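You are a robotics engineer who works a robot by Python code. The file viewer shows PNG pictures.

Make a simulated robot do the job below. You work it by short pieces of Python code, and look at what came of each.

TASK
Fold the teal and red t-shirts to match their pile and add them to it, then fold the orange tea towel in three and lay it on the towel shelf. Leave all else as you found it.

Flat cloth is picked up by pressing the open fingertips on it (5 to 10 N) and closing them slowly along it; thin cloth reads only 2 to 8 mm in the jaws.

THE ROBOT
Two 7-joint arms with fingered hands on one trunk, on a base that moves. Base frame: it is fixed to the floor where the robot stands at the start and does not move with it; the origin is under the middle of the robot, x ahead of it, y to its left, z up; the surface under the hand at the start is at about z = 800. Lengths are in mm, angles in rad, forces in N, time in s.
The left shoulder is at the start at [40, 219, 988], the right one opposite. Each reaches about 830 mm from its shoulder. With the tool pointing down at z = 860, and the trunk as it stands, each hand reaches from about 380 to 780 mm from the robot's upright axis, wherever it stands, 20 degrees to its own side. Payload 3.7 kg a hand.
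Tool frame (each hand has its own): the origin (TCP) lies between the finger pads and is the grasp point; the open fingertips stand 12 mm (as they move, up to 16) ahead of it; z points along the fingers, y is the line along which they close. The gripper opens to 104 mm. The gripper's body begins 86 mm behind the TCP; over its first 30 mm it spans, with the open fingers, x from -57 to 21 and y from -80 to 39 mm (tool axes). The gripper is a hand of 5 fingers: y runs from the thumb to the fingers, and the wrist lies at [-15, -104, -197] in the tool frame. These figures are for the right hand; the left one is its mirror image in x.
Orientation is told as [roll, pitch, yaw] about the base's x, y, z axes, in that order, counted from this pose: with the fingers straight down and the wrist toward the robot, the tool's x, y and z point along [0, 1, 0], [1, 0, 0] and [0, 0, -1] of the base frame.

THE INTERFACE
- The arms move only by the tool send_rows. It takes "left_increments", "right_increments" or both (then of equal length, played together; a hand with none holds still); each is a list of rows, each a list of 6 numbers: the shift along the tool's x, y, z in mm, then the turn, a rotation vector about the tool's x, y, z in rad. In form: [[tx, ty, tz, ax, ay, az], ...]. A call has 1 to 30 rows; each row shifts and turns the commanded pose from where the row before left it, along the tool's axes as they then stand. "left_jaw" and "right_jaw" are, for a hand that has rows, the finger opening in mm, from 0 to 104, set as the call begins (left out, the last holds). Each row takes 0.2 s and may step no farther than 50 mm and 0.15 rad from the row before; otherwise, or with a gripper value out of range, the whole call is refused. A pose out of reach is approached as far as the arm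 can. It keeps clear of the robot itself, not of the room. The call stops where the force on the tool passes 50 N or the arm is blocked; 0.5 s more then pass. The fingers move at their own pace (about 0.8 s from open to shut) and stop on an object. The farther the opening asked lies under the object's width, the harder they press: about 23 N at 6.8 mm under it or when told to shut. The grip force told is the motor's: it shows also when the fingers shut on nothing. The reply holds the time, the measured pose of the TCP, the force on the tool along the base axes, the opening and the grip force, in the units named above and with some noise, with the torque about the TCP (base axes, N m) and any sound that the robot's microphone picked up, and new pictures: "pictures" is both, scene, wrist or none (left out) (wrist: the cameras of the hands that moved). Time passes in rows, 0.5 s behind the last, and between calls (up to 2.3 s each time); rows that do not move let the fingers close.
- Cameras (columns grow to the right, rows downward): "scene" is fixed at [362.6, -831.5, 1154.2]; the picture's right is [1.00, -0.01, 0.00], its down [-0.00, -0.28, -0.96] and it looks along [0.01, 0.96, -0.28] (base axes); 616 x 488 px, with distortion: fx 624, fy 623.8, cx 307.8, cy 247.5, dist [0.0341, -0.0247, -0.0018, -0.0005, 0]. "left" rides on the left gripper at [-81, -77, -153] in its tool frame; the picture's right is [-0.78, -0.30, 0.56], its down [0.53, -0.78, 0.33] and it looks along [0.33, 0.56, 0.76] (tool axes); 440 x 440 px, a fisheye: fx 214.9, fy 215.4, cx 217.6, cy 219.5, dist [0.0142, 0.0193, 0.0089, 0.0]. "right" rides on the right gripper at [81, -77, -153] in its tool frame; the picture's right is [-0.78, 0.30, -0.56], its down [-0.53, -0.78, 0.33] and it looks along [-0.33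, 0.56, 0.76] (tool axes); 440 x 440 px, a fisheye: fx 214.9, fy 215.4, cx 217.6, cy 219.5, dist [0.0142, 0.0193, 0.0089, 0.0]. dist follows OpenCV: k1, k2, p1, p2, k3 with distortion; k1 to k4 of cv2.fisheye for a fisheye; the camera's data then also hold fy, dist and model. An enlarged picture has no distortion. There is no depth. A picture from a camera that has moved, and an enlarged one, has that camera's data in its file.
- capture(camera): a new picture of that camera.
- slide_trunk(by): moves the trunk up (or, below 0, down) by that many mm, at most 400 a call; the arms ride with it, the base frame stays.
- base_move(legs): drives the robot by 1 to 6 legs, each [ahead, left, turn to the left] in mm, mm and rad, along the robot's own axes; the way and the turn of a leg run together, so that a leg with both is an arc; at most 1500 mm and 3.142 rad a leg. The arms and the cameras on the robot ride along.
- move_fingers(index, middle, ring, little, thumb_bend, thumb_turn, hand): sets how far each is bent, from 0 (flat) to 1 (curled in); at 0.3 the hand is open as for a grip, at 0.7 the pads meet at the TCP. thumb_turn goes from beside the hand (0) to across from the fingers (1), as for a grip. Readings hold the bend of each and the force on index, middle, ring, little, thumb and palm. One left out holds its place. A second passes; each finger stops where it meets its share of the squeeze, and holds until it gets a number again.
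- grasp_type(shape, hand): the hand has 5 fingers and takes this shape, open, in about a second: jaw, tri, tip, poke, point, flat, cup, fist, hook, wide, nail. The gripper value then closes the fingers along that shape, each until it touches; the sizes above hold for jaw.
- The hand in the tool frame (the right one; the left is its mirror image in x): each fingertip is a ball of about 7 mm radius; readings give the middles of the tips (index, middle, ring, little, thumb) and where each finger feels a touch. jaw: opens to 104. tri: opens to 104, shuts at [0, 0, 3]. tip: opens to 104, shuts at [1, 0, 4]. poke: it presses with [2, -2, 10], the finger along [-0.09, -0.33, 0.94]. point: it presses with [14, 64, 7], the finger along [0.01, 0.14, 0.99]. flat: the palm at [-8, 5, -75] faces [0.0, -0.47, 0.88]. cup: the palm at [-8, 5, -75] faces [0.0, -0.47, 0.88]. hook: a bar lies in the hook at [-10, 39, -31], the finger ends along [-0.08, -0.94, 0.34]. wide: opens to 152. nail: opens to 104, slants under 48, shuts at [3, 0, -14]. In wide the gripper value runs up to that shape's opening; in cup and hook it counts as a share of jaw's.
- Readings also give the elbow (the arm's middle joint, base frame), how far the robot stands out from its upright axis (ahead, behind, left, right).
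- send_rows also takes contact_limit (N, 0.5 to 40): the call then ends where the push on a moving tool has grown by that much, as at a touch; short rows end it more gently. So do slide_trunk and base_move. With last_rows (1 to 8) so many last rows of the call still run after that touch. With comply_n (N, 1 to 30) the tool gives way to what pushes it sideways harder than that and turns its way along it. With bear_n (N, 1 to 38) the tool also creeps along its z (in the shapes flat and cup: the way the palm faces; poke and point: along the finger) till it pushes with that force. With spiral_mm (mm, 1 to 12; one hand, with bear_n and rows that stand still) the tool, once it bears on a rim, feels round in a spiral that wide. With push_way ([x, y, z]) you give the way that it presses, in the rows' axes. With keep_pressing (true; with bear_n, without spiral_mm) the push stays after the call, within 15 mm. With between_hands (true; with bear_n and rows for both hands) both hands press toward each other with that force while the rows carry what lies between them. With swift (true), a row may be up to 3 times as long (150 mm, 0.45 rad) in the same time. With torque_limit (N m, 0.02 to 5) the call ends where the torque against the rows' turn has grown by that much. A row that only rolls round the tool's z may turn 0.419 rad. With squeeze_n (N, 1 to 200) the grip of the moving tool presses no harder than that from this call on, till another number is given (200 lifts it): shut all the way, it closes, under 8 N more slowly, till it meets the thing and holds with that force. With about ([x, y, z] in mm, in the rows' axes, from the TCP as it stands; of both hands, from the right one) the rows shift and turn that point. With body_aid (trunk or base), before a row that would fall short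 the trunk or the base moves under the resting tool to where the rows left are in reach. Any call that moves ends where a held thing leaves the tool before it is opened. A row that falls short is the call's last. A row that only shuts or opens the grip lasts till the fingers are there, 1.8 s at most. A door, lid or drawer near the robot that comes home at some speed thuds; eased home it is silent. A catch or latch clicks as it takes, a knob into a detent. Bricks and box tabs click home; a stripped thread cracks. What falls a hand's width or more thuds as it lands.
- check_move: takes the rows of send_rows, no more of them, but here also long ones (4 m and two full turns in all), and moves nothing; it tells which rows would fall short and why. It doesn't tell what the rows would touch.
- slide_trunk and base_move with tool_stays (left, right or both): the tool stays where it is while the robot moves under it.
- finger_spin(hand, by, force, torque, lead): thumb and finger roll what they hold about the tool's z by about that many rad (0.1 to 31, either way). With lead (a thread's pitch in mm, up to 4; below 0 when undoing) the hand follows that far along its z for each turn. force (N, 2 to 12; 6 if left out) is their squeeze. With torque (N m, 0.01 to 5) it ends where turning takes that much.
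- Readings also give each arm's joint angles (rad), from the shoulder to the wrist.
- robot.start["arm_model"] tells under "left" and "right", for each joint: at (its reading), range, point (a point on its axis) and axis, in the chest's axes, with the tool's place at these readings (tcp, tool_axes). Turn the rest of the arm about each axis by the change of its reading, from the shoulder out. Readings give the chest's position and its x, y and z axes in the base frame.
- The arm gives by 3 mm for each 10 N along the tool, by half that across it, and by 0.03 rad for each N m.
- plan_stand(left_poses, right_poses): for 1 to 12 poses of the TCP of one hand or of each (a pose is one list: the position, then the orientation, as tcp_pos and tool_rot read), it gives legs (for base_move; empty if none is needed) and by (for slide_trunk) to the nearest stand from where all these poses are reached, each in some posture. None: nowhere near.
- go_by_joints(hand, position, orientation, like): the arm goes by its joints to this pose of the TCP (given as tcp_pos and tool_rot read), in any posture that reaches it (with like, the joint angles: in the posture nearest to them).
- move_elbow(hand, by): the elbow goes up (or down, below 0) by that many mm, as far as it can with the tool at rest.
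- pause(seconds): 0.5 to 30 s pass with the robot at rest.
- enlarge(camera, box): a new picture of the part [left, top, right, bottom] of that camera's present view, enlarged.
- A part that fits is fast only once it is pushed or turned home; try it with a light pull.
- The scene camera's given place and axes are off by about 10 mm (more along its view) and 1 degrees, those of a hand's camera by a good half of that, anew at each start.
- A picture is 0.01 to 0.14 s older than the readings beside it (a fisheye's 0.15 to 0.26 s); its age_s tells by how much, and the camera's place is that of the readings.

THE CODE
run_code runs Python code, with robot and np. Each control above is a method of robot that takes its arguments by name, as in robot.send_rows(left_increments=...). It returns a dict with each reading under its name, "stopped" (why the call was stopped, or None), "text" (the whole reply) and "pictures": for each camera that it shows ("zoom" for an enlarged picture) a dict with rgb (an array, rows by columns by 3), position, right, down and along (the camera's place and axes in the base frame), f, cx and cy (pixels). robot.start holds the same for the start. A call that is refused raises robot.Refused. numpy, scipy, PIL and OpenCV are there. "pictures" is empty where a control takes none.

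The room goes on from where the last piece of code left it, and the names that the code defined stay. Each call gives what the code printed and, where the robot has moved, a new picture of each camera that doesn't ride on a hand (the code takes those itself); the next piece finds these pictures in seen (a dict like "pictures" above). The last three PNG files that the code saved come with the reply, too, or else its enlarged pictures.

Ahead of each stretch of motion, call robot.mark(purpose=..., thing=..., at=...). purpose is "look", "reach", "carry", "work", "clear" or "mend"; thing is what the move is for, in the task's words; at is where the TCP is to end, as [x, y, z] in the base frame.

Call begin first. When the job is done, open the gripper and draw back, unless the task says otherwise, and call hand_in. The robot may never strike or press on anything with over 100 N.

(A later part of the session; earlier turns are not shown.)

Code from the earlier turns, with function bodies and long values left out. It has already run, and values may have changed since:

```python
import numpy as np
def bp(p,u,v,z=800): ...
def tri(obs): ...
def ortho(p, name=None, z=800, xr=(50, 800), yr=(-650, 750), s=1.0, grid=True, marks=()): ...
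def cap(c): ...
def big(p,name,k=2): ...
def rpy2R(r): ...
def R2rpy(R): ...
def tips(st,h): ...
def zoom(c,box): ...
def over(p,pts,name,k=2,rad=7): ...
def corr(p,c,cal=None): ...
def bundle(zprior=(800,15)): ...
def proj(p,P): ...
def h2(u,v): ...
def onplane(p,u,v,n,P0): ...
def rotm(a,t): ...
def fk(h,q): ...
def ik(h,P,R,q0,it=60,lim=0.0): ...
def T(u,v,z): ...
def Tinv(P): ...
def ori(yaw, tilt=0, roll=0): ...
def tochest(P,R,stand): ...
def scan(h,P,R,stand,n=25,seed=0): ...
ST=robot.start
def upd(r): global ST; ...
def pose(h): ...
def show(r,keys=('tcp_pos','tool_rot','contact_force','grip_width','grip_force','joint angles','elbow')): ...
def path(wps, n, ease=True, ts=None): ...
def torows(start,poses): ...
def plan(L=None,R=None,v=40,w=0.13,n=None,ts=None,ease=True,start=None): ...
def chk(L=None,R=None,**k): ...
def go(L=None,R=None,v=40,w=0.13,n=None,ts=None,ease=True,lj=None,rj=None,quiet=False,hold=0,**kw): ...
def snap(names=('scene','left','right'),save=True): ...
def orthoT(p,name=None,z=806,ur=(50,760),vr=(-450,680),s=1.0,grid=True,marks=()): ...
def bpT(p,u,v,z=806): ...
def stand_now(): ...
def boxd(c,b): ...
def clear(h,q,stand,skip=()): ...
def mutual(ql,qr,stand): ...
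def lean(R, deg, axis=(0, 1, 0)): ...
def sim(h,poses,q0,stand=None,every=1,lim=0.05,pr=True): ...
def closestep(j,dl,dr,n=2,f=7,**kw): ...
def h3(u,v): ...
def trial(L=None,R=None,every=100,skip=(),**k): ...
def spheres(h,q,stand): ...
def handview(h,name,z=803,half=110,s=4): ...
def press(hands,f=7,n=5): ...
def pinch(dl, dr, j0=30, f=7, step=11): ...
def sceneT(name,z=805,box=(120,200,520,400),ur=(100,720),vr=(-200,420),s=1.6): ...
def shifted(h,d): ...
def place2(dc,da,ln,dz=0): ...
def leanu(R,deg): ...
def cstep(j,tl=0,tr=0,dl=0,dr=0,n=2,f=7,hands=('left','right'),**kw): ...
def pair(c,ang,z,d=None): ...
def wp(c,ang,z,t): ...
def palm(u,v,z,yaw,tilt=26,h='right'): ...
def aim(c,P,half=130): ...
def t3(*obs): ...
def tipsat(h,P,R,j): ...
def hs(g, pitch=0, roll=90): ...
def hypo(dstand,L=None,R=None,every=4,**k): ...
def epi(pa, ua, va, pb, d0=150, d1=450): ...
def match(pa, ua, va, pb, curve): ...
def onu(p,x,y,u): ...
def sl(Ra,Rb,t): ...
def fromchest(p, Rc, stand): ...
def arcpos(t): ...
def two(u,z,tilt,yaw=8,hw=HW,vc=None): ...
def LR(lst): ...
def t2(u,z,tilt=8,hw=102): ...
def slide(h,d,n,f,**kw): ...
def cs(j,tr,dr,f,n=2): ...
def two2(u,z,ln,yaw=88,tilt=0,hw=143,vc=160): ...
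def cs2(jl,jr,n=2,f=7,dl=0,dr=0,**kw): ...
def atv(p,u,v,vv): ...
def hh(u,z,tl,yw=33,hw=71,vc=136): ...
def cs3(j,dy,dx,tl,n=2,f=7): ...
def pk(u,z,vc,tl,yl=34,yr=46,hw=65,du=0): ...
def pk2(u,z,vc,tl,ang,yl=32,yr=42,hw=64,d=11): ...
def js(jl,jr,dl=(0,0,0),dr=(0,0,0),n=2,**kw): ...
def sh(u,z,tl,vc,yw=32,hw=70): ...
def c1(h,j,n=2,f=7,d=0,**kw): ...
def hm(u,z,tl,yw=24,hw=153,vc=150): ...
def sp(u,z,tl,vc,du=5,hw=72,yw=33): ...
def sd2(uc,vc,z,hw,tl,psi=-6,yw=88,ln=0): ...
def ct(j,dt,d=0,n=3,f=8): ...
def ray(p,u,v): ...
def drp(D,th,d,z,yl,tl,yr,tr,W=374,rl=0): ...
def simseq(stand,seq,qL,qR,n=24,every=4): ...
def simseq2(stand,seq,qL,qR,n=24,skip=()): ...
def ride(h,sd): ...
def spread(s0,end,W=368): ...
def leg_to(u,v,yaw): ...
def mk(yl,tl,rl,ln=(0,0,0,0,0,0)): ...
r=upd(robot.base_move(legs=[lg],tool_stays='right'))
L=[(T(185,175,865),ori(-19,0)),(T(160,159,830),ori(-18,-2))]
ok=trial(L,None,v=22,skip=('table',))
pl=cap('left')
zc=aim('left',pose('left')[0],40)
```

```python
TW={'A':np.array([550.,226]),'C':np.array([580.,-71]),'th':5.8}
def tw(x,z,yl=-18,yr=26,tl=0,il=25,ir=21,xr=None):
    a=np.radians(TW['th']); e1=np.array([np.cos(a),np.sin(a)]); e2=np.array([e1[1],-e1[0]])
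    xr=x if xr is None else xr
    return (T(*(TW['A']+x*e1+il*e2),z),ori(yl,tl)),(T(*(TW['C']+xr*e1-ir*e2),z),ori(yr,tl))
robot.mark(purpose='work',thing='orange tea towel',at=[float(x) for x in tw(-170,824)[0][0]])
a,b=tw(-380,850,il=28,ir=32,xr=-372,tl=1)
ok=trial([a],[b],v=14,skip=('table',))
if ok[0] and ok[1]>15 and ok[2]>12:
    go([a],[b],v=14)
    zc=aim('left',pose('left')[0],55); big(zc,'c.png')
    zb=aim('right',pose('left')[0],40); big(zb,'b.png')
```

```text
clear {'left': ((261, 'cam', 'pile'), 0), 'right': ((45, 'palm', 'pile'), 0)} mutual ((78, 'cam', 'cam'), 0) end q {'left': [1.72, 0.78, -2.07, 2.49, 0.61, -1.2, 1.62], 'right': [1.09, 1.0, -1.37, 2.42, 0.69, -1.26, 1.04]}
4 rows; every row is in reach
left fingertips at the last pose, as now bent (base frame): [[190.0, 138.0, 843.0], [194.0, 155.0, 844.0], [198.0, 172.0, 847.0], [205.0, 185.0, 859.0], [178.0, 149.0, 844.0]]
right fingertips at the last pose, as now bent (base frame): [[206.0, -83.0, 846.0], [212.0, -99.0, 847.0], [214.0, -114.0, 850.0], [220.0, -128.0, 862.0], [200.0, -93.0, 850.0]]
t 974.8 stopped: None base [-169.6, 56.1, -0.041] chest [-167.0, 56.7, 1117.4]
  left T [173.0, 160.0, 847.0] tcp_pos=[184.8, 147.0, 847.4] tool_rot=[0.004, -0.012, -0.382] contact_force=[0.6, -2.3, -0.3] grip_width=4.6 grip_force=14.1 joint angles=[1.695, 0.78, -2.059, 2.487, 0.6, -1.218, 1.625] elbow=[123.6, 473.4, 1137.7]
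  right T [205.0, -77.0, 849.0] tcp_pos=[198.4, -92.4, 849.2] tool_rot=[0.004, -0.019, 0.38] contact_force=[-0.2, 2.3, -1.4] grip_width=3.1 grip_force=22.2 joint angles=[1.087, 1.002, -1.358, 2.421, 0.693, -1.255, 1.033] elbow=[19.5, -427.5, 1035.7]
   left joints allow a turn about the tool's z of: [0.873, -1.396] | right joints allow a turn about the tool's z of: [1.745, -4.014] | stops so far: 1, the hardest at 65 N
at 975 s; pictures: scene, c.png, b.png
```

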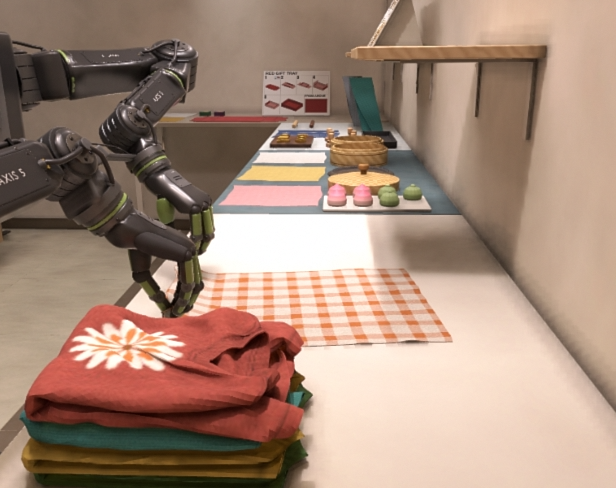

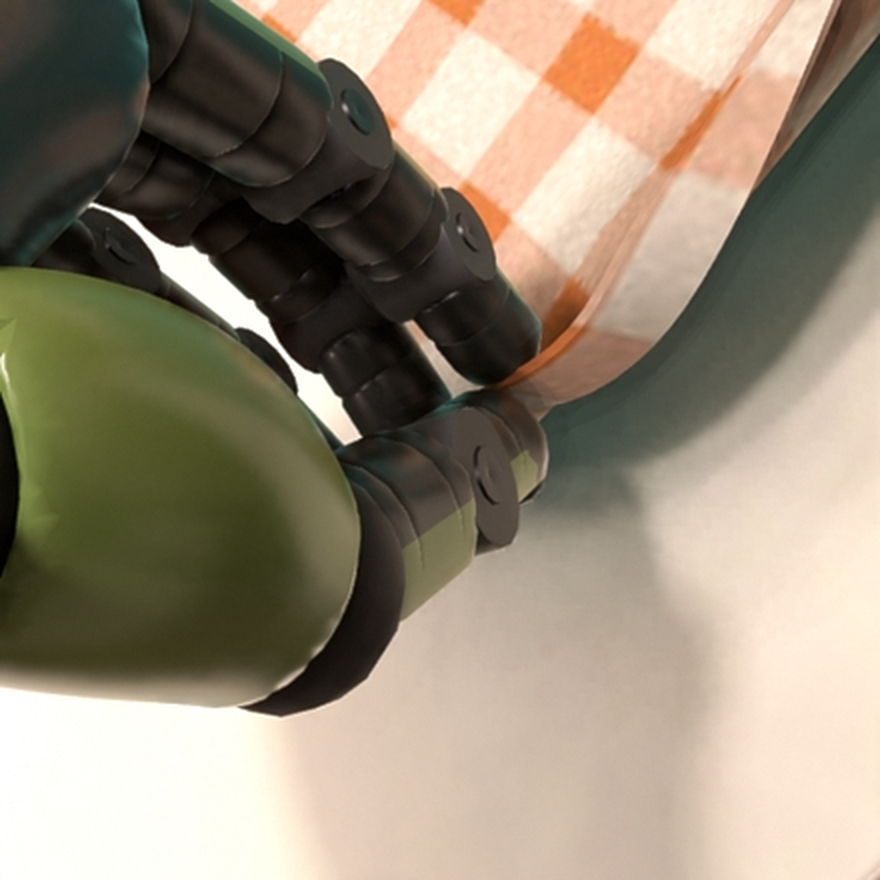

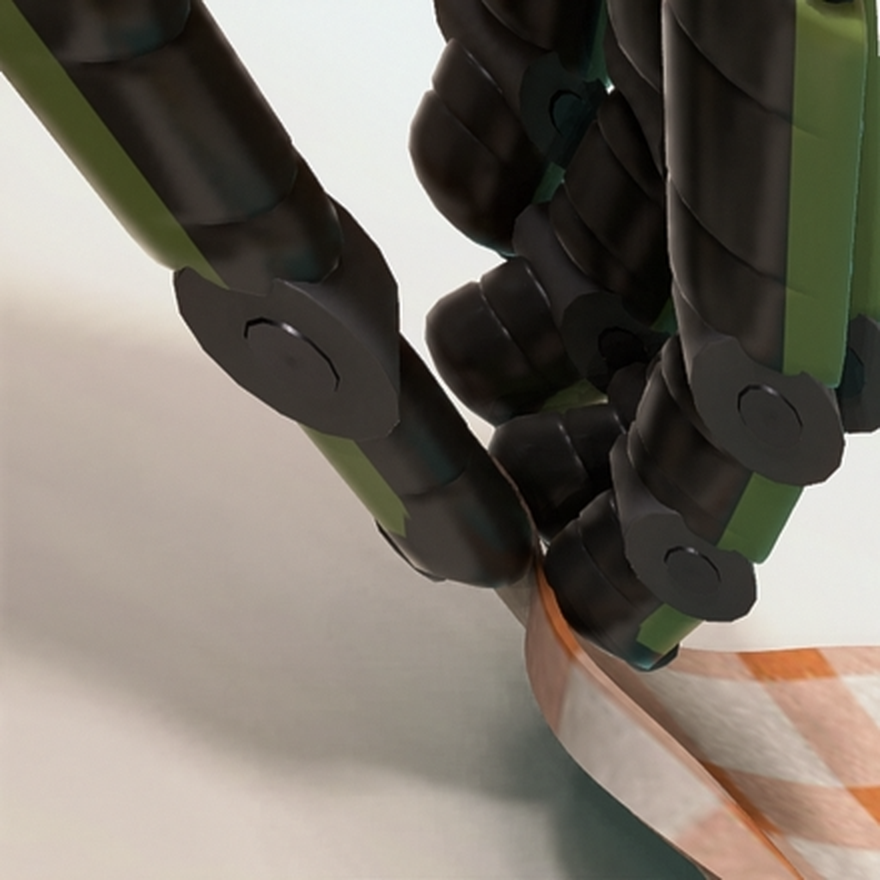

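```python
TW['A']=np.array([546.,226]);TW['C']=np.array([576.,-71])
sq=[tw(x,z,il=30,ir=32,tl=tl) for x,z,tl in ((-345,888,2),(-285,906,4),(-222,886,6),(-180,846,6))]
L=[a for a,b in sq];R=[b for a,b in sq]
ok=trial(L,R,v=22,skip=('table',))
if ok[0] and ok[1]>15 and ok[2]>12:
    go(L,R,v=22)
    sceneT('a.png',z=803,box=(150,200,560,400),ur=(200,640),vr=(-160,300),s=2)
    big(aim('scene',T(380,50,830),190),'b.png')
    big(cap('left'),'c.png')
```

```text
clear {'left': ((159, 'wrist', 'shelf'), 13), 'right': ((48, 'palm', 'pile'), 0)} mutual ((98, 'cam', 'cam'), 0) end q {'left': [1.69, 0.69, -2.02, 1.82, 0.81, -0.75, 1.22], 'right': [1.18, 0.73, -1.32, 1.74, 0.84, -0.98, 0.68]}
14 rows; every row is in reach
left fingertips at the last pose, as now bent (base frame): [[388.0, 141.0, 842.0], [392.0, 158.0, 843.0], [395.0, 175.0, 845.0], [402.0, 188.0, 857.0], [376.0, 151.0, 842.0]]
right fingertips at the last pose, as now bent (base frame): [[397.0, -77.0, 843.0], [402.0, -93.0, 844.0], [404.0, -108.0, 847.0], [409.0, -122.0, 859.0], [390.0, -87.0, 846.0]]
t 978.5 stopped: None base [-169.5, 56.1, -0.041] chest [-167.3, 58.5, 1117.2]
  left T [369.0, 177.0, 845.0] tcp_pos=[381.5, 149.4, 845.0] tool_rot=[0.0, -0.105, -0.388] contact_force=[-0.2, -0.1, -0.7] grip_width=4.6 grip_force=13.9 joint angles=[1.696, 0.691, -2.023, 1.831, 0.803, -0.757, 1.23] elbow=[141.9, 450.1, 1142.1]
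  right T [395.0, -56.0, 847.0] tcp_pos=[389.9, -85.0, 846.9] tool_rot=[-0.003, -0.102, 0.383] contact_force=[-0.1, 1.0, 0.4] grip_width=2.5 grip_force=22.3 joint angles=[1.19, 0.721, -1.323, 1.735, 0.846, -0.986, 0.674] elbow=[86.4, -371.6, 1026.6]
   left joints allow a turn about the tool's z of: [0.349, -2.443] | right joints allow a turn about the tool's z of: [2.967, -2.269] | stops so far: 1, the hardest at 65 N
at 979 s; pictures: scene, a.png, b.png, c.png
```

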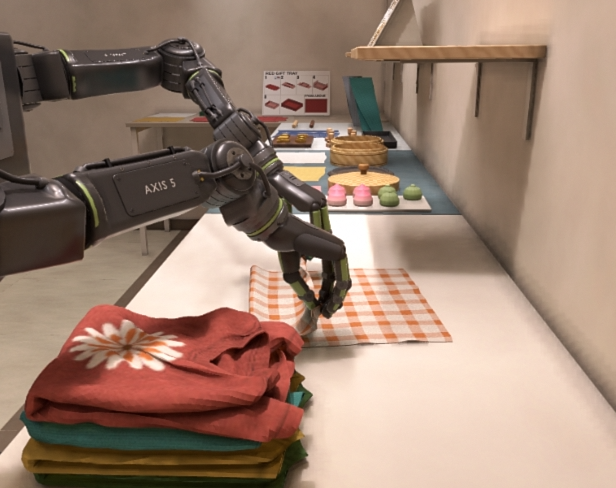

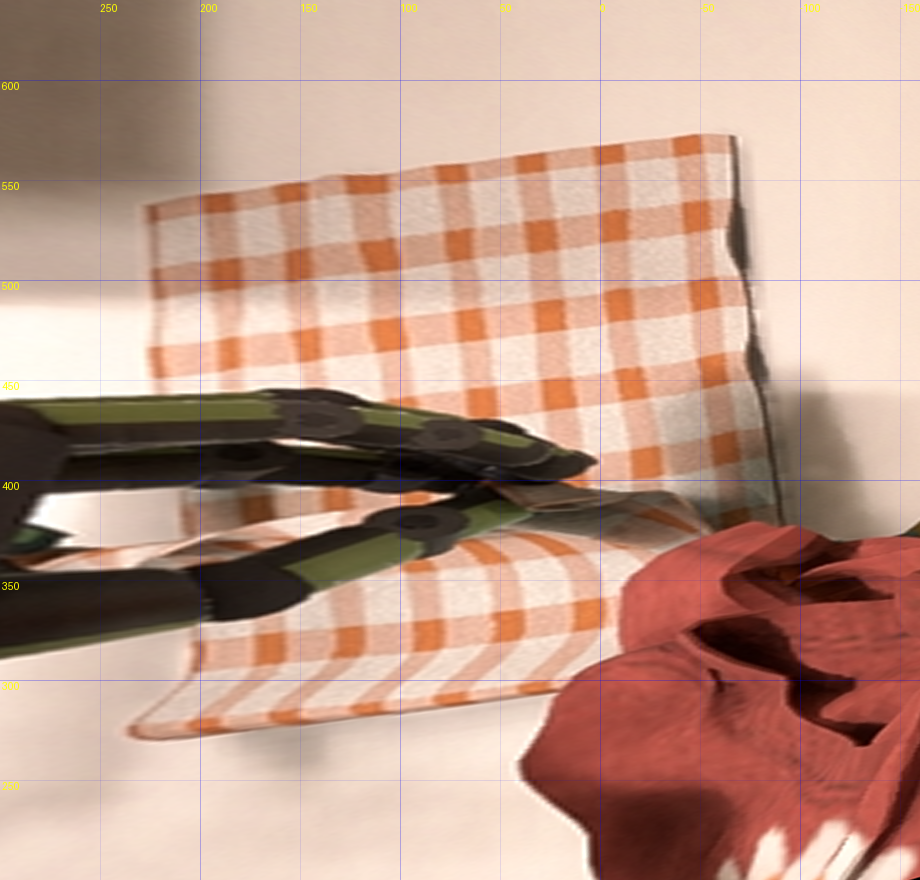

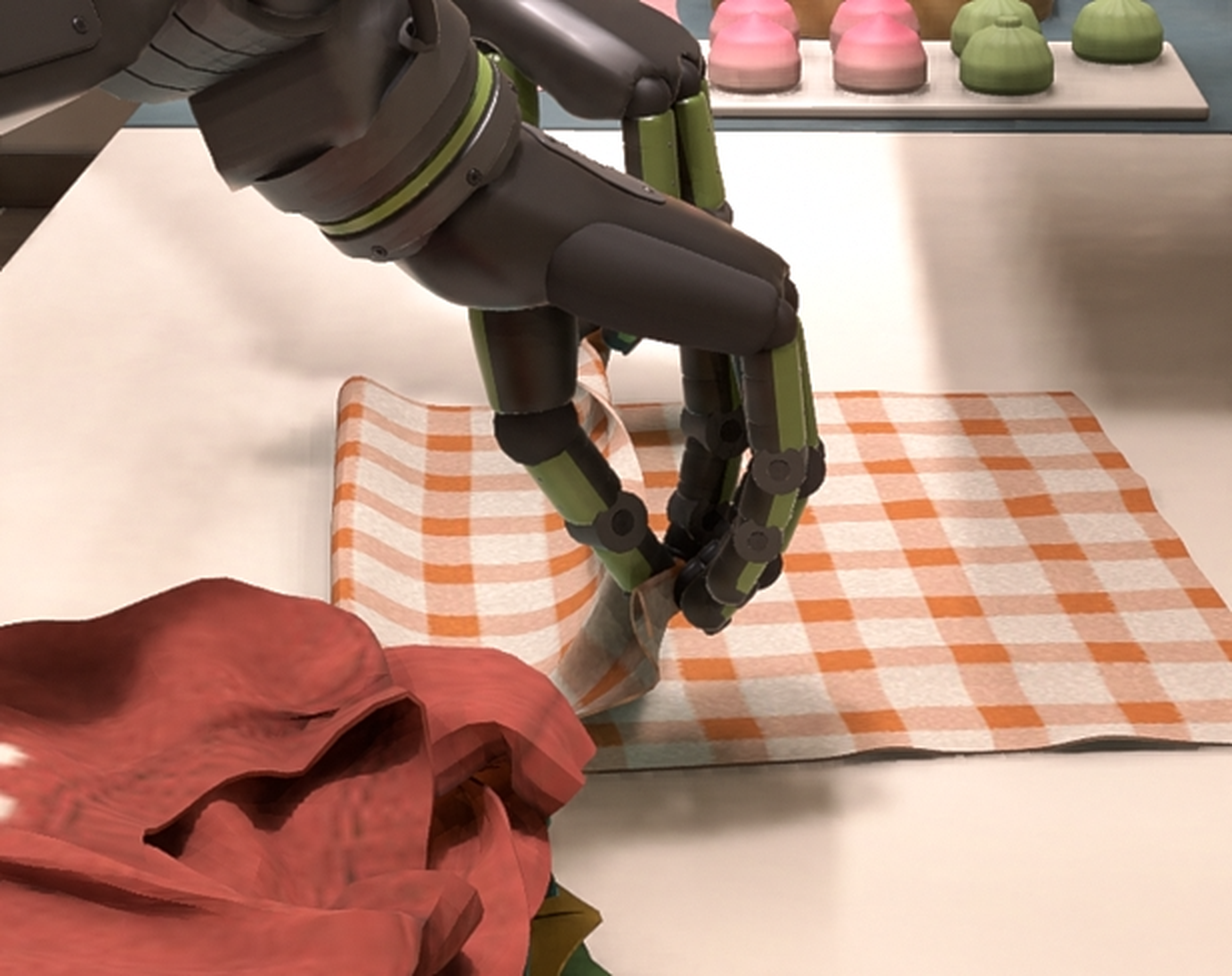

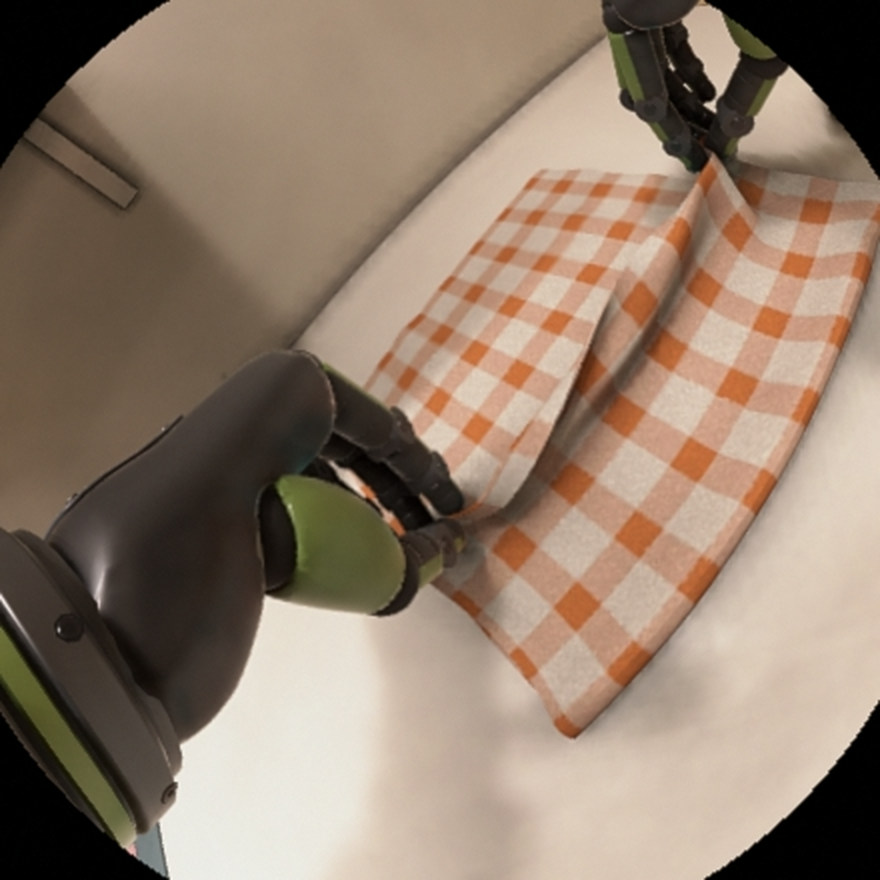

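```python
sq=[tw(x,z,il=30,ir=32,tl=tl) for x,z,tl in ((-205,874,6),(-236,884,5),(-224,862,5),(-206,844,5))]
L=[a for a,b in sq];R=[b for a,b in sq]
ok=trial(L,R,v=14,skip=('table',))
if ok[0] and ok[1]>15 and ok[2]>12:
    go(L,R,v=14)
    pl=cap('left'); orthoT(pl,'a.png',z=806,ur=(200,640),vr=(-160,300),s=2)
    pr=cap('right'); orthoT(pr,'b.png',z=806,ur=(200,640),vr=(-160,300),s=2)
```

```text
clear {'left': ((160, 'wrist', 'shelf'), 0), 'right': ((51, 'palm', 'pile'), 12)} mutual ((104, 'cam', 'cam'), 0) end q {'left': [1.7, 0.71, -2.03, 1.91, 0.78, -0.81, 1.28], 'right': [1.17, 0.77, -1.33, 1.83, 0.82, -1.01, 0.73]}
14 rows; every row is in reach
left fingertips at the last pose, as now bent (base frame): [[363.0, 141.0, 841.0], [366.0, 158.0, 841.0], [370.0, 175.0, 844.0], [376.0, 188.0, 856.0], [351.0, 151.0, 841.0]]
right fingertips at the last pose, as now bent (base frame): [[370.0, -78.0, 840.0], [374.0, -95.0, 841.0], [376.0, -110.0, 844.0], [381.0, -124.0, 856.0], [362.0, -89.0, 843.0]]
t 981.8 stopped: None base [-169.5, 56.1, -0.041] chest [-166.7, 57.2, 1117.4]
  left T [344.0, 175.0, 843.0] tcp_pos=[356.3, 149.4, 843.4] tool_rot=[-0.009, -0.09, -0.389] contact_force=[-0.2, -0.8, -0.1] grip_width=4.6 grip_force=14.2 joint angles=[1.696, 0.723, -2.028, 1.922, 0.764, -0.801, 1.285] elbow=[137.8, 459.3, 1142.6]
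  right T [368.0, -58.0, 844.0] tcp_pos=[362.9, -85.5, 844.3] tool_rot=[0.0, -0.093, 0.38] contact_force=[-0.8, 1.6, -0.9] grip_width=2.5 grip_force=22.2 joint angles=[1.157, 0.77, -1.316, 1.845, 0.808, -1.018, 0.733] elbow=[74.3, -379.5, 1026.9]
   left joints allow a turn about the tool's z of: [0.349, -2.269] | right joints allow a turn about the tool's z of: [2.618, -3.142] | stops so far: 1, the hardest at 65 N
at 982 s; pictures: scene, a.png, b.png
```

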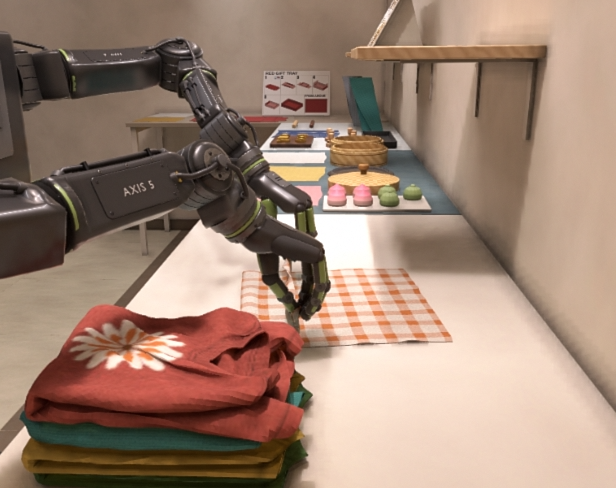

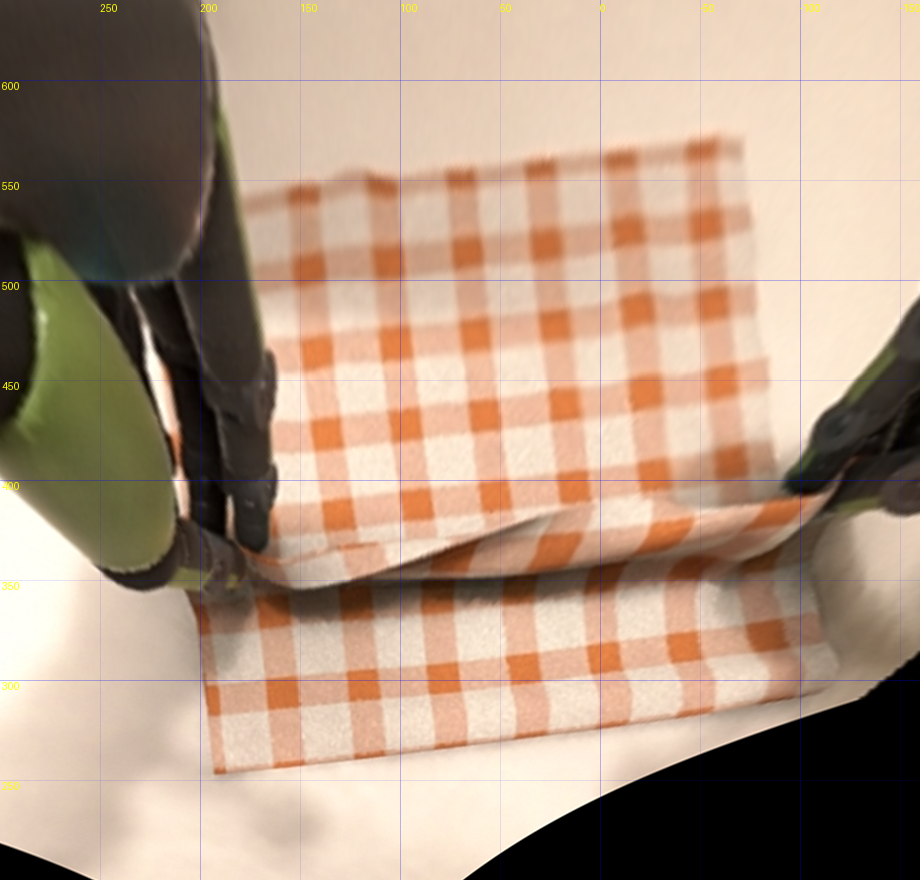

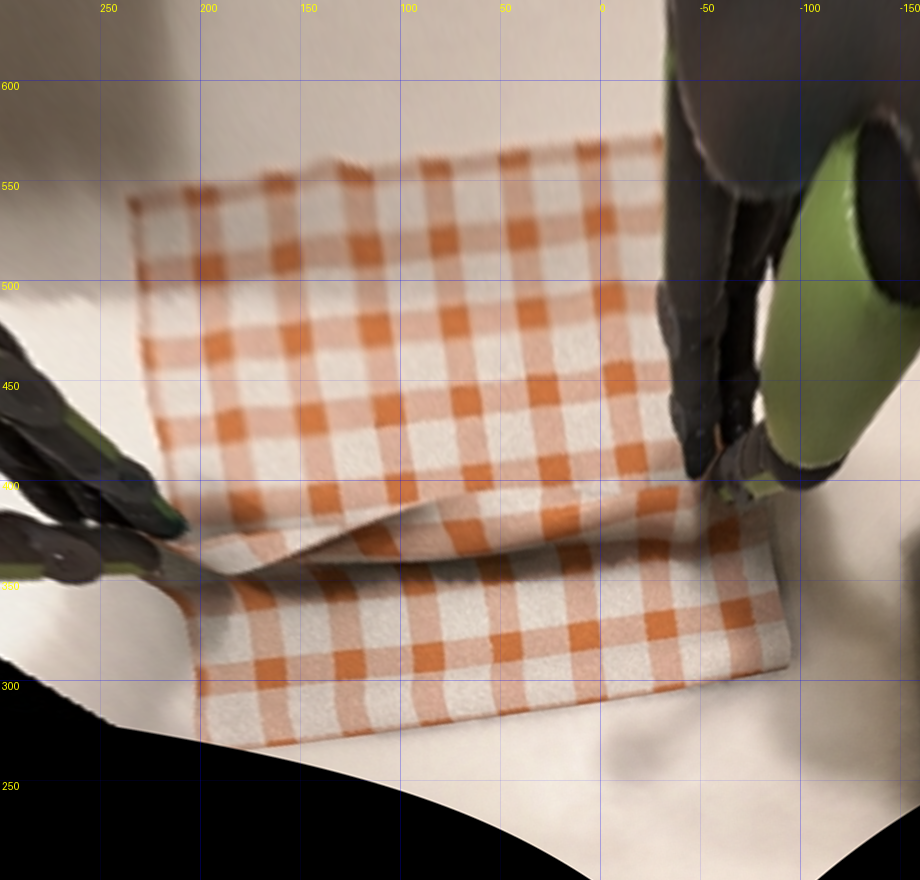

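```python
TW['A']=np.array([540.,229]);TW['C']=np.array([573.,-68]);TW['th']=6.4
a,b=tw(-182,823,il=32,ir=31,tl=5)
print(np.round(Tinv(a[0])),np.round(Tinv(b[0])))
go([a],[b],v=10,quiet=True)
js(26,26,dl=(0,11,0),dr=(0,11,0),n=2)
sq=[tw(-140,824,il=33,ir=30,tl=5),tw(-110,846,il=30,ir=27,tl=6),tw(-55,856,il=24,ir=23,tl=7),tw(-14,832,il=22,ir=22,tl=7)]
L=[a for a,b in sq];R=[b for a,b in sq]
ok=trial(L,R,v=18,skip=('table',))
if ok[0] and ok[1]>15 and ok[2]>12:
    robot.mark(purpose='reach',thing='orange tea towel',at=[float(x) for x in L[-1][0]])
    go(L,R,v=18,lj=32,rj=32)
    big(aim('scene',T(420,50,820),190),'c.png')
    pl=cap('left'); orthoT(pl,'a.png',z=805,ur=(230,640),vr=(-160,300),s=2)
    pr=cap('right'); orthoT(pr,'b.png',z=805,ur=(230,640),vr=(-160,300),s=2)
```

```text
[363. 177. 823.] [389. -57. 823.]
[('l', [373.0, 175.0, 824.0], [0.1, -0.2, -1.3], 23.1, 0.1), ('r', [397.0, -55.0, 824.0], [0.4, -0.1, 0.4], 25.9, 0.2)] None
clear {'left': ((60, 'wrist', 'shelf'), 10), 'right': ((44, 'flange', 'pile'), 0)} mutual ((98, 'cam', 'cam'), 0) end q {'left': [1.58, 0.37, -2.01, 0.95, 1.56, -0.48, 0.39], 'right': [1.29, 0.27, -1.28, 0.72, 1.23, -0.74, 0.0]}
14 rows; every row is in reach
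left fingertips at the last pose, as now bent (base frame): [[559.0, 152.0, 831.0], [565.0, 168.0, 831.0], [571.0, 183.0, 835.0], [577.0, 196.0, 847.0], [523.0, 173.0, 827.0]]
right fingertips at the last pose, as now bent (base frame): [[569.0, -76.0, 830.0], [575.0, -92.0, 830.0], [581.0, -108.0, 834.0], [586.0, -121.0, 846.0], [533.0, -97.0, 826.0]]
t 988.1 stopped: None base [-169.5, 56.1, -0.041] chest [-166.3, 57.8, 1116.7]
  left T [530.0, 204.0, 834.0] tcp_pos=[543.7, 164.6, 833.5] tool_rot=[-0.002, -0.121, -0.389] contact_force=[0.4, -1.2, 0.1] grip_width=30.9 grip_force=0.1 joint angles=[1.571, 0.389, -1.977, 0.974, 1.52, -0.496, 0.4] elbow=[185.9, 363.7, 1109.9]
  right T [557.0, -49.0, 831.0] tcp_pos=[552.0, -89.7, 830.8] tool_rot=[-0.005, -0.116, 0.378] contact_force=[-0.5, -0.4, -0.2] grip_width=33.0 grip_force=0.1 joint angles=[1.299, 0.265, -1.276, 0.724, 1.218, -0.752, 0.01] elbow=[159.2, -240.2, 1037.4]
   left joints allow a turn about the tool's z of: [0.0, 0.0] | right joints allow a turn about the tool's z of: [1.222, -0.175] | stops so far: 1, the hardest at 65 N
at 988 s; pictures: scene, c.png, a.png, b.png
```

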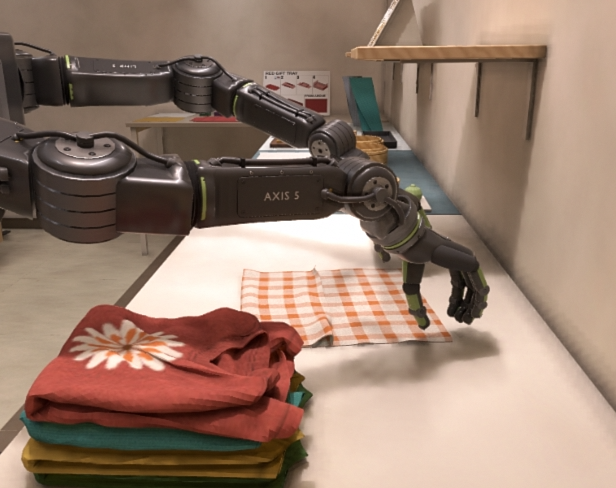

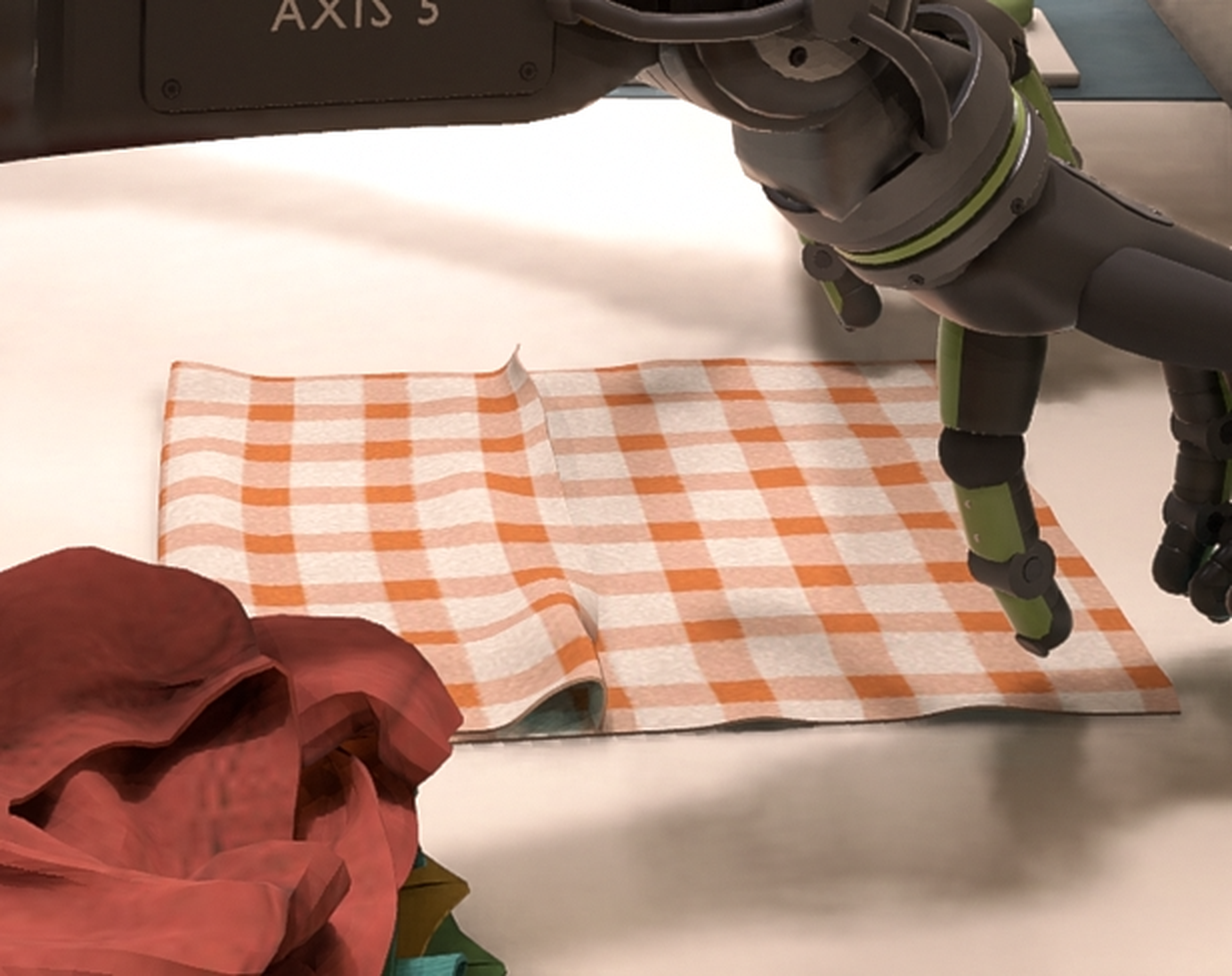

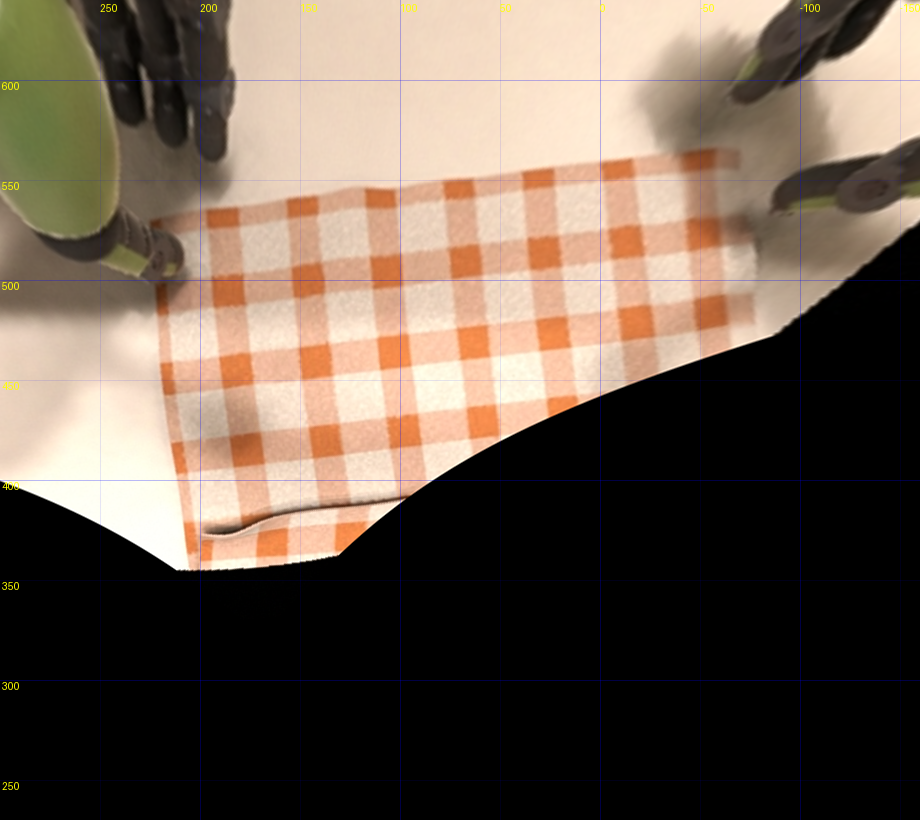

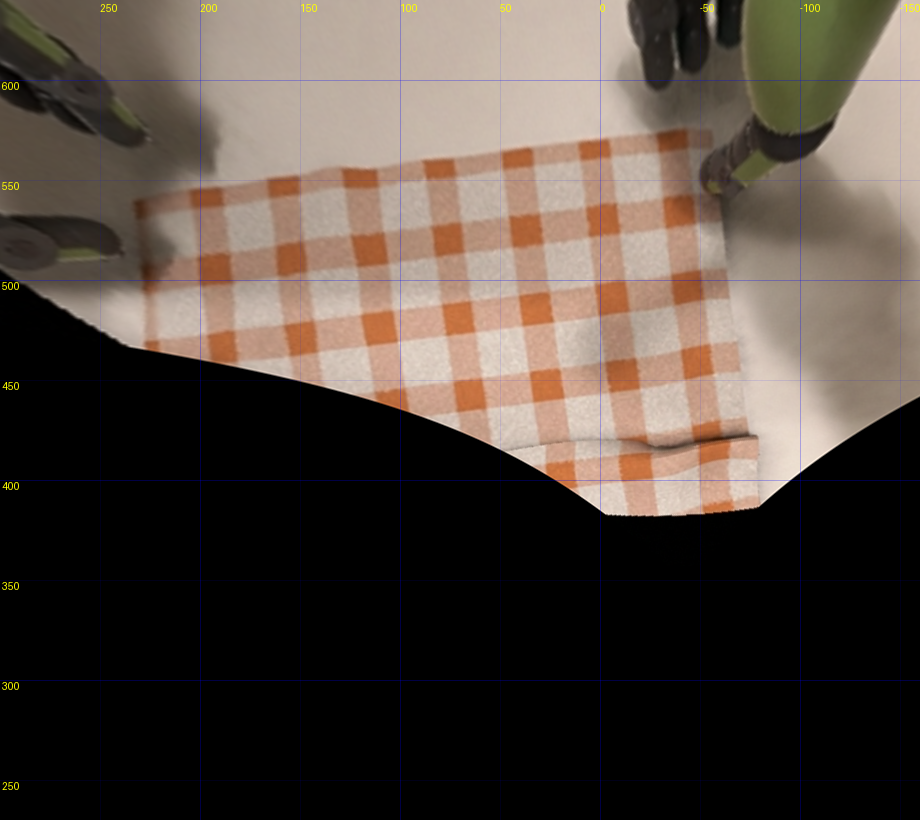

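```python
handview('left','a.png',z=803,half=55,s=7)
handview('right','b.png',z=803,half=55,s=7)
```

```text
at 988 s; pictures: a.png, b.png
```

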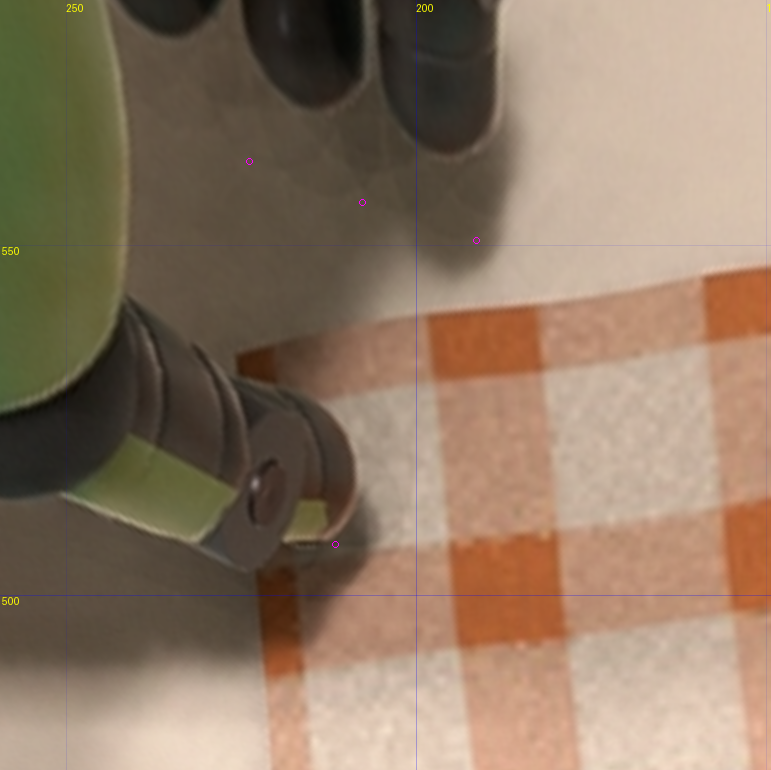

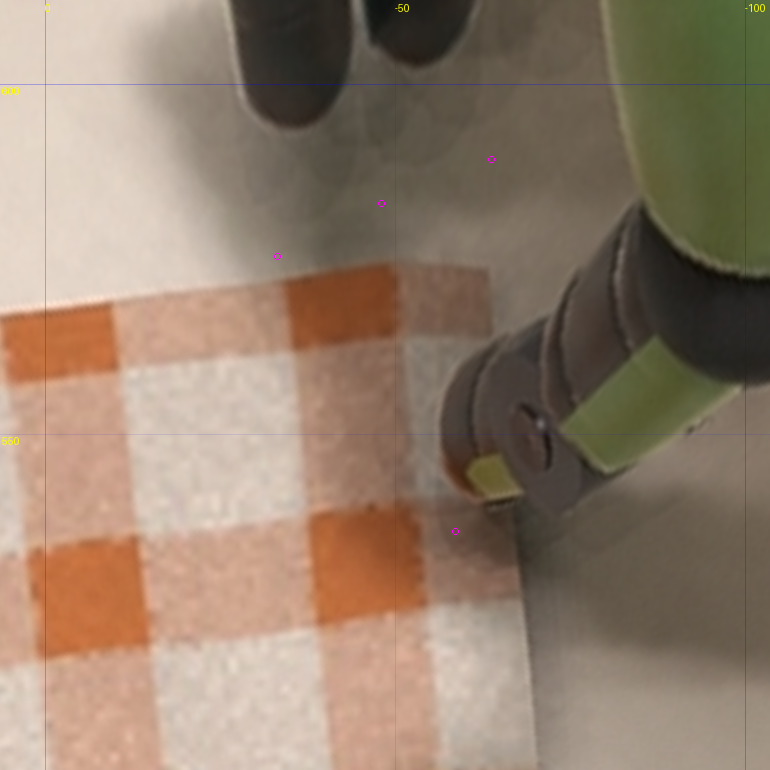

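```python
L=[(T(528,199,815),ori(-16,3))];R=[(T(559,-43,815),ori(24,3))]
ok=trial(L,R,v=10,skip=('table',))
if ok[0] and ok[1]>15 and ok[2]>12:
    go(L,R,v=10,quiet=True)
    cs2(32,32,n=3,squeeze_n=16)
    cs2(22,22); cs2(12,12)
    handview('left','a.png',z=803,half=55,s=7)
    handview('right','b.png',z=803,half=55,s=7)
```

```text
clear {'left': ((70, 'wrist', 'shelf'), 0), 'right': ((65, 'wrist', 'pile'), 0)} mutual ((100, 'cam', 'cam'), 1) end q {'left': [1.53, 0.31, -1.97, 0.85, 1.58, -0.57, 0.35], 'right': [1.31, 0.16, -1.27, 0.53, 1.26, -0.78, -0.05]}
2 rows; every row is in reach
left fingertips at the last pose, as now bent (base frame): [[559.0, 146.0, 811.0], [565.0, 162.0, 811.0], [572.0, 178.0, 815.0], [578.0, 190.0, 828.0], [517.0, 168.0, 810.0]]
right fingertips at the last pose, as now bent (base frame): [[575.0, -70.0, 813.0], [580.0, -86.0, 813.0], [586.0, -102.0, 817.0], [593.0, -115.0, 829.0], [532.0, -92.0, 811.0]]
32 32 [('l', 6.7, 31.4, 0.1, [804.6, 803.9, 802.6]), ('r', 5.9, 33.2, 0.1, [803.4, 803.7, 802.7])] None
22 22 [('l', 6.4, 20.1, 0.0, [802.8, 803.1, 802.8]), ('r', 6.3, 22.6, 6.1, [803.7, 803.2, 802.6])] None
12 12 [('l', 2.8, 9.5, 8.9, [802.5, 801.6, 803.1]), ('r', 5.1, 10.1, 0.1, [801.3, 801.6, 803.0])] stopped in row 2 (right hand): the held thing left the tool; the commanded pose is now the measured one
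at 994 s; pictures: scene, a.png, b.png
```

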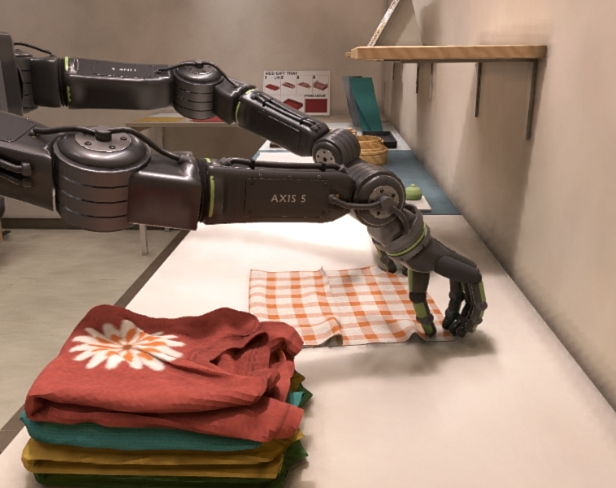

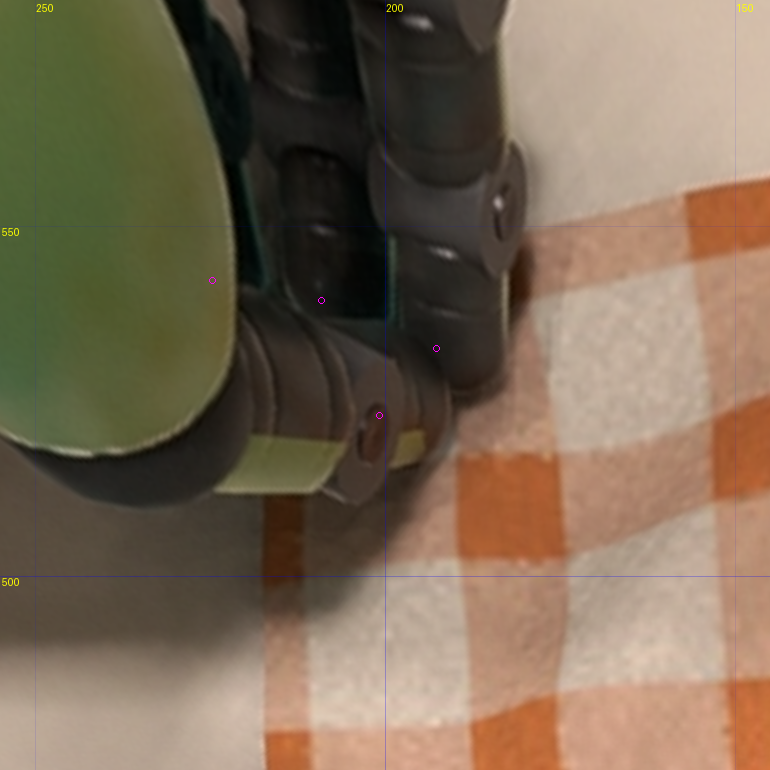

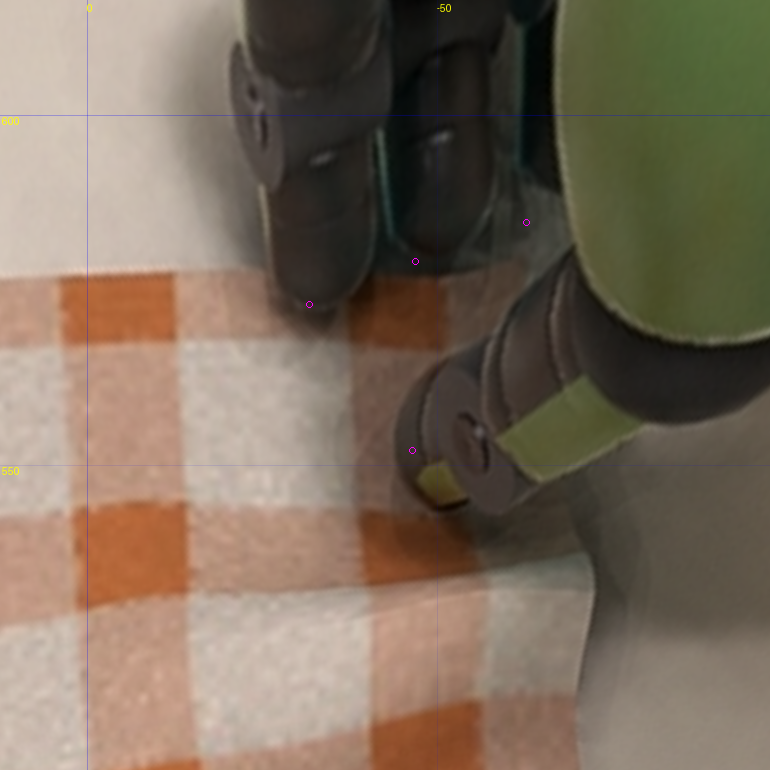

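```python
print(r['text'][:0]); print(ST['left_fingertips'],ST['left_finger forces'],ST['right_fingertips'],ST['right_finger forces'])
big(aim('left',pose('right')[0],35),'a.png')
big(aim('right',pose('left')[0],35),'b.png')
big(aim('scene',T(480,20,810),120),'c.png')
```

```text
[[-5.6, 7.0, 1.3], [12.0, 9.0, 2.3], [27.8, 7.6, 0.8], [42.6, 9.6, -13.0], [-0.4, -4.4, 0.0]] [0.0, 0.0, 0.1, 0.0, 0.1, 0.0] [[5.3, 14.6, 5.3], [-11.0, 14.2, 4.9], [-27.8, 13.1, 1.0], [-42.7, 14.7, -11.9], [0.2, -10.3, 2.1]] [0.0, 0.0, 0.0, 0.0, 0.0, 0.0]
at 994 s; pictures: a.png, b.png, c.png
```

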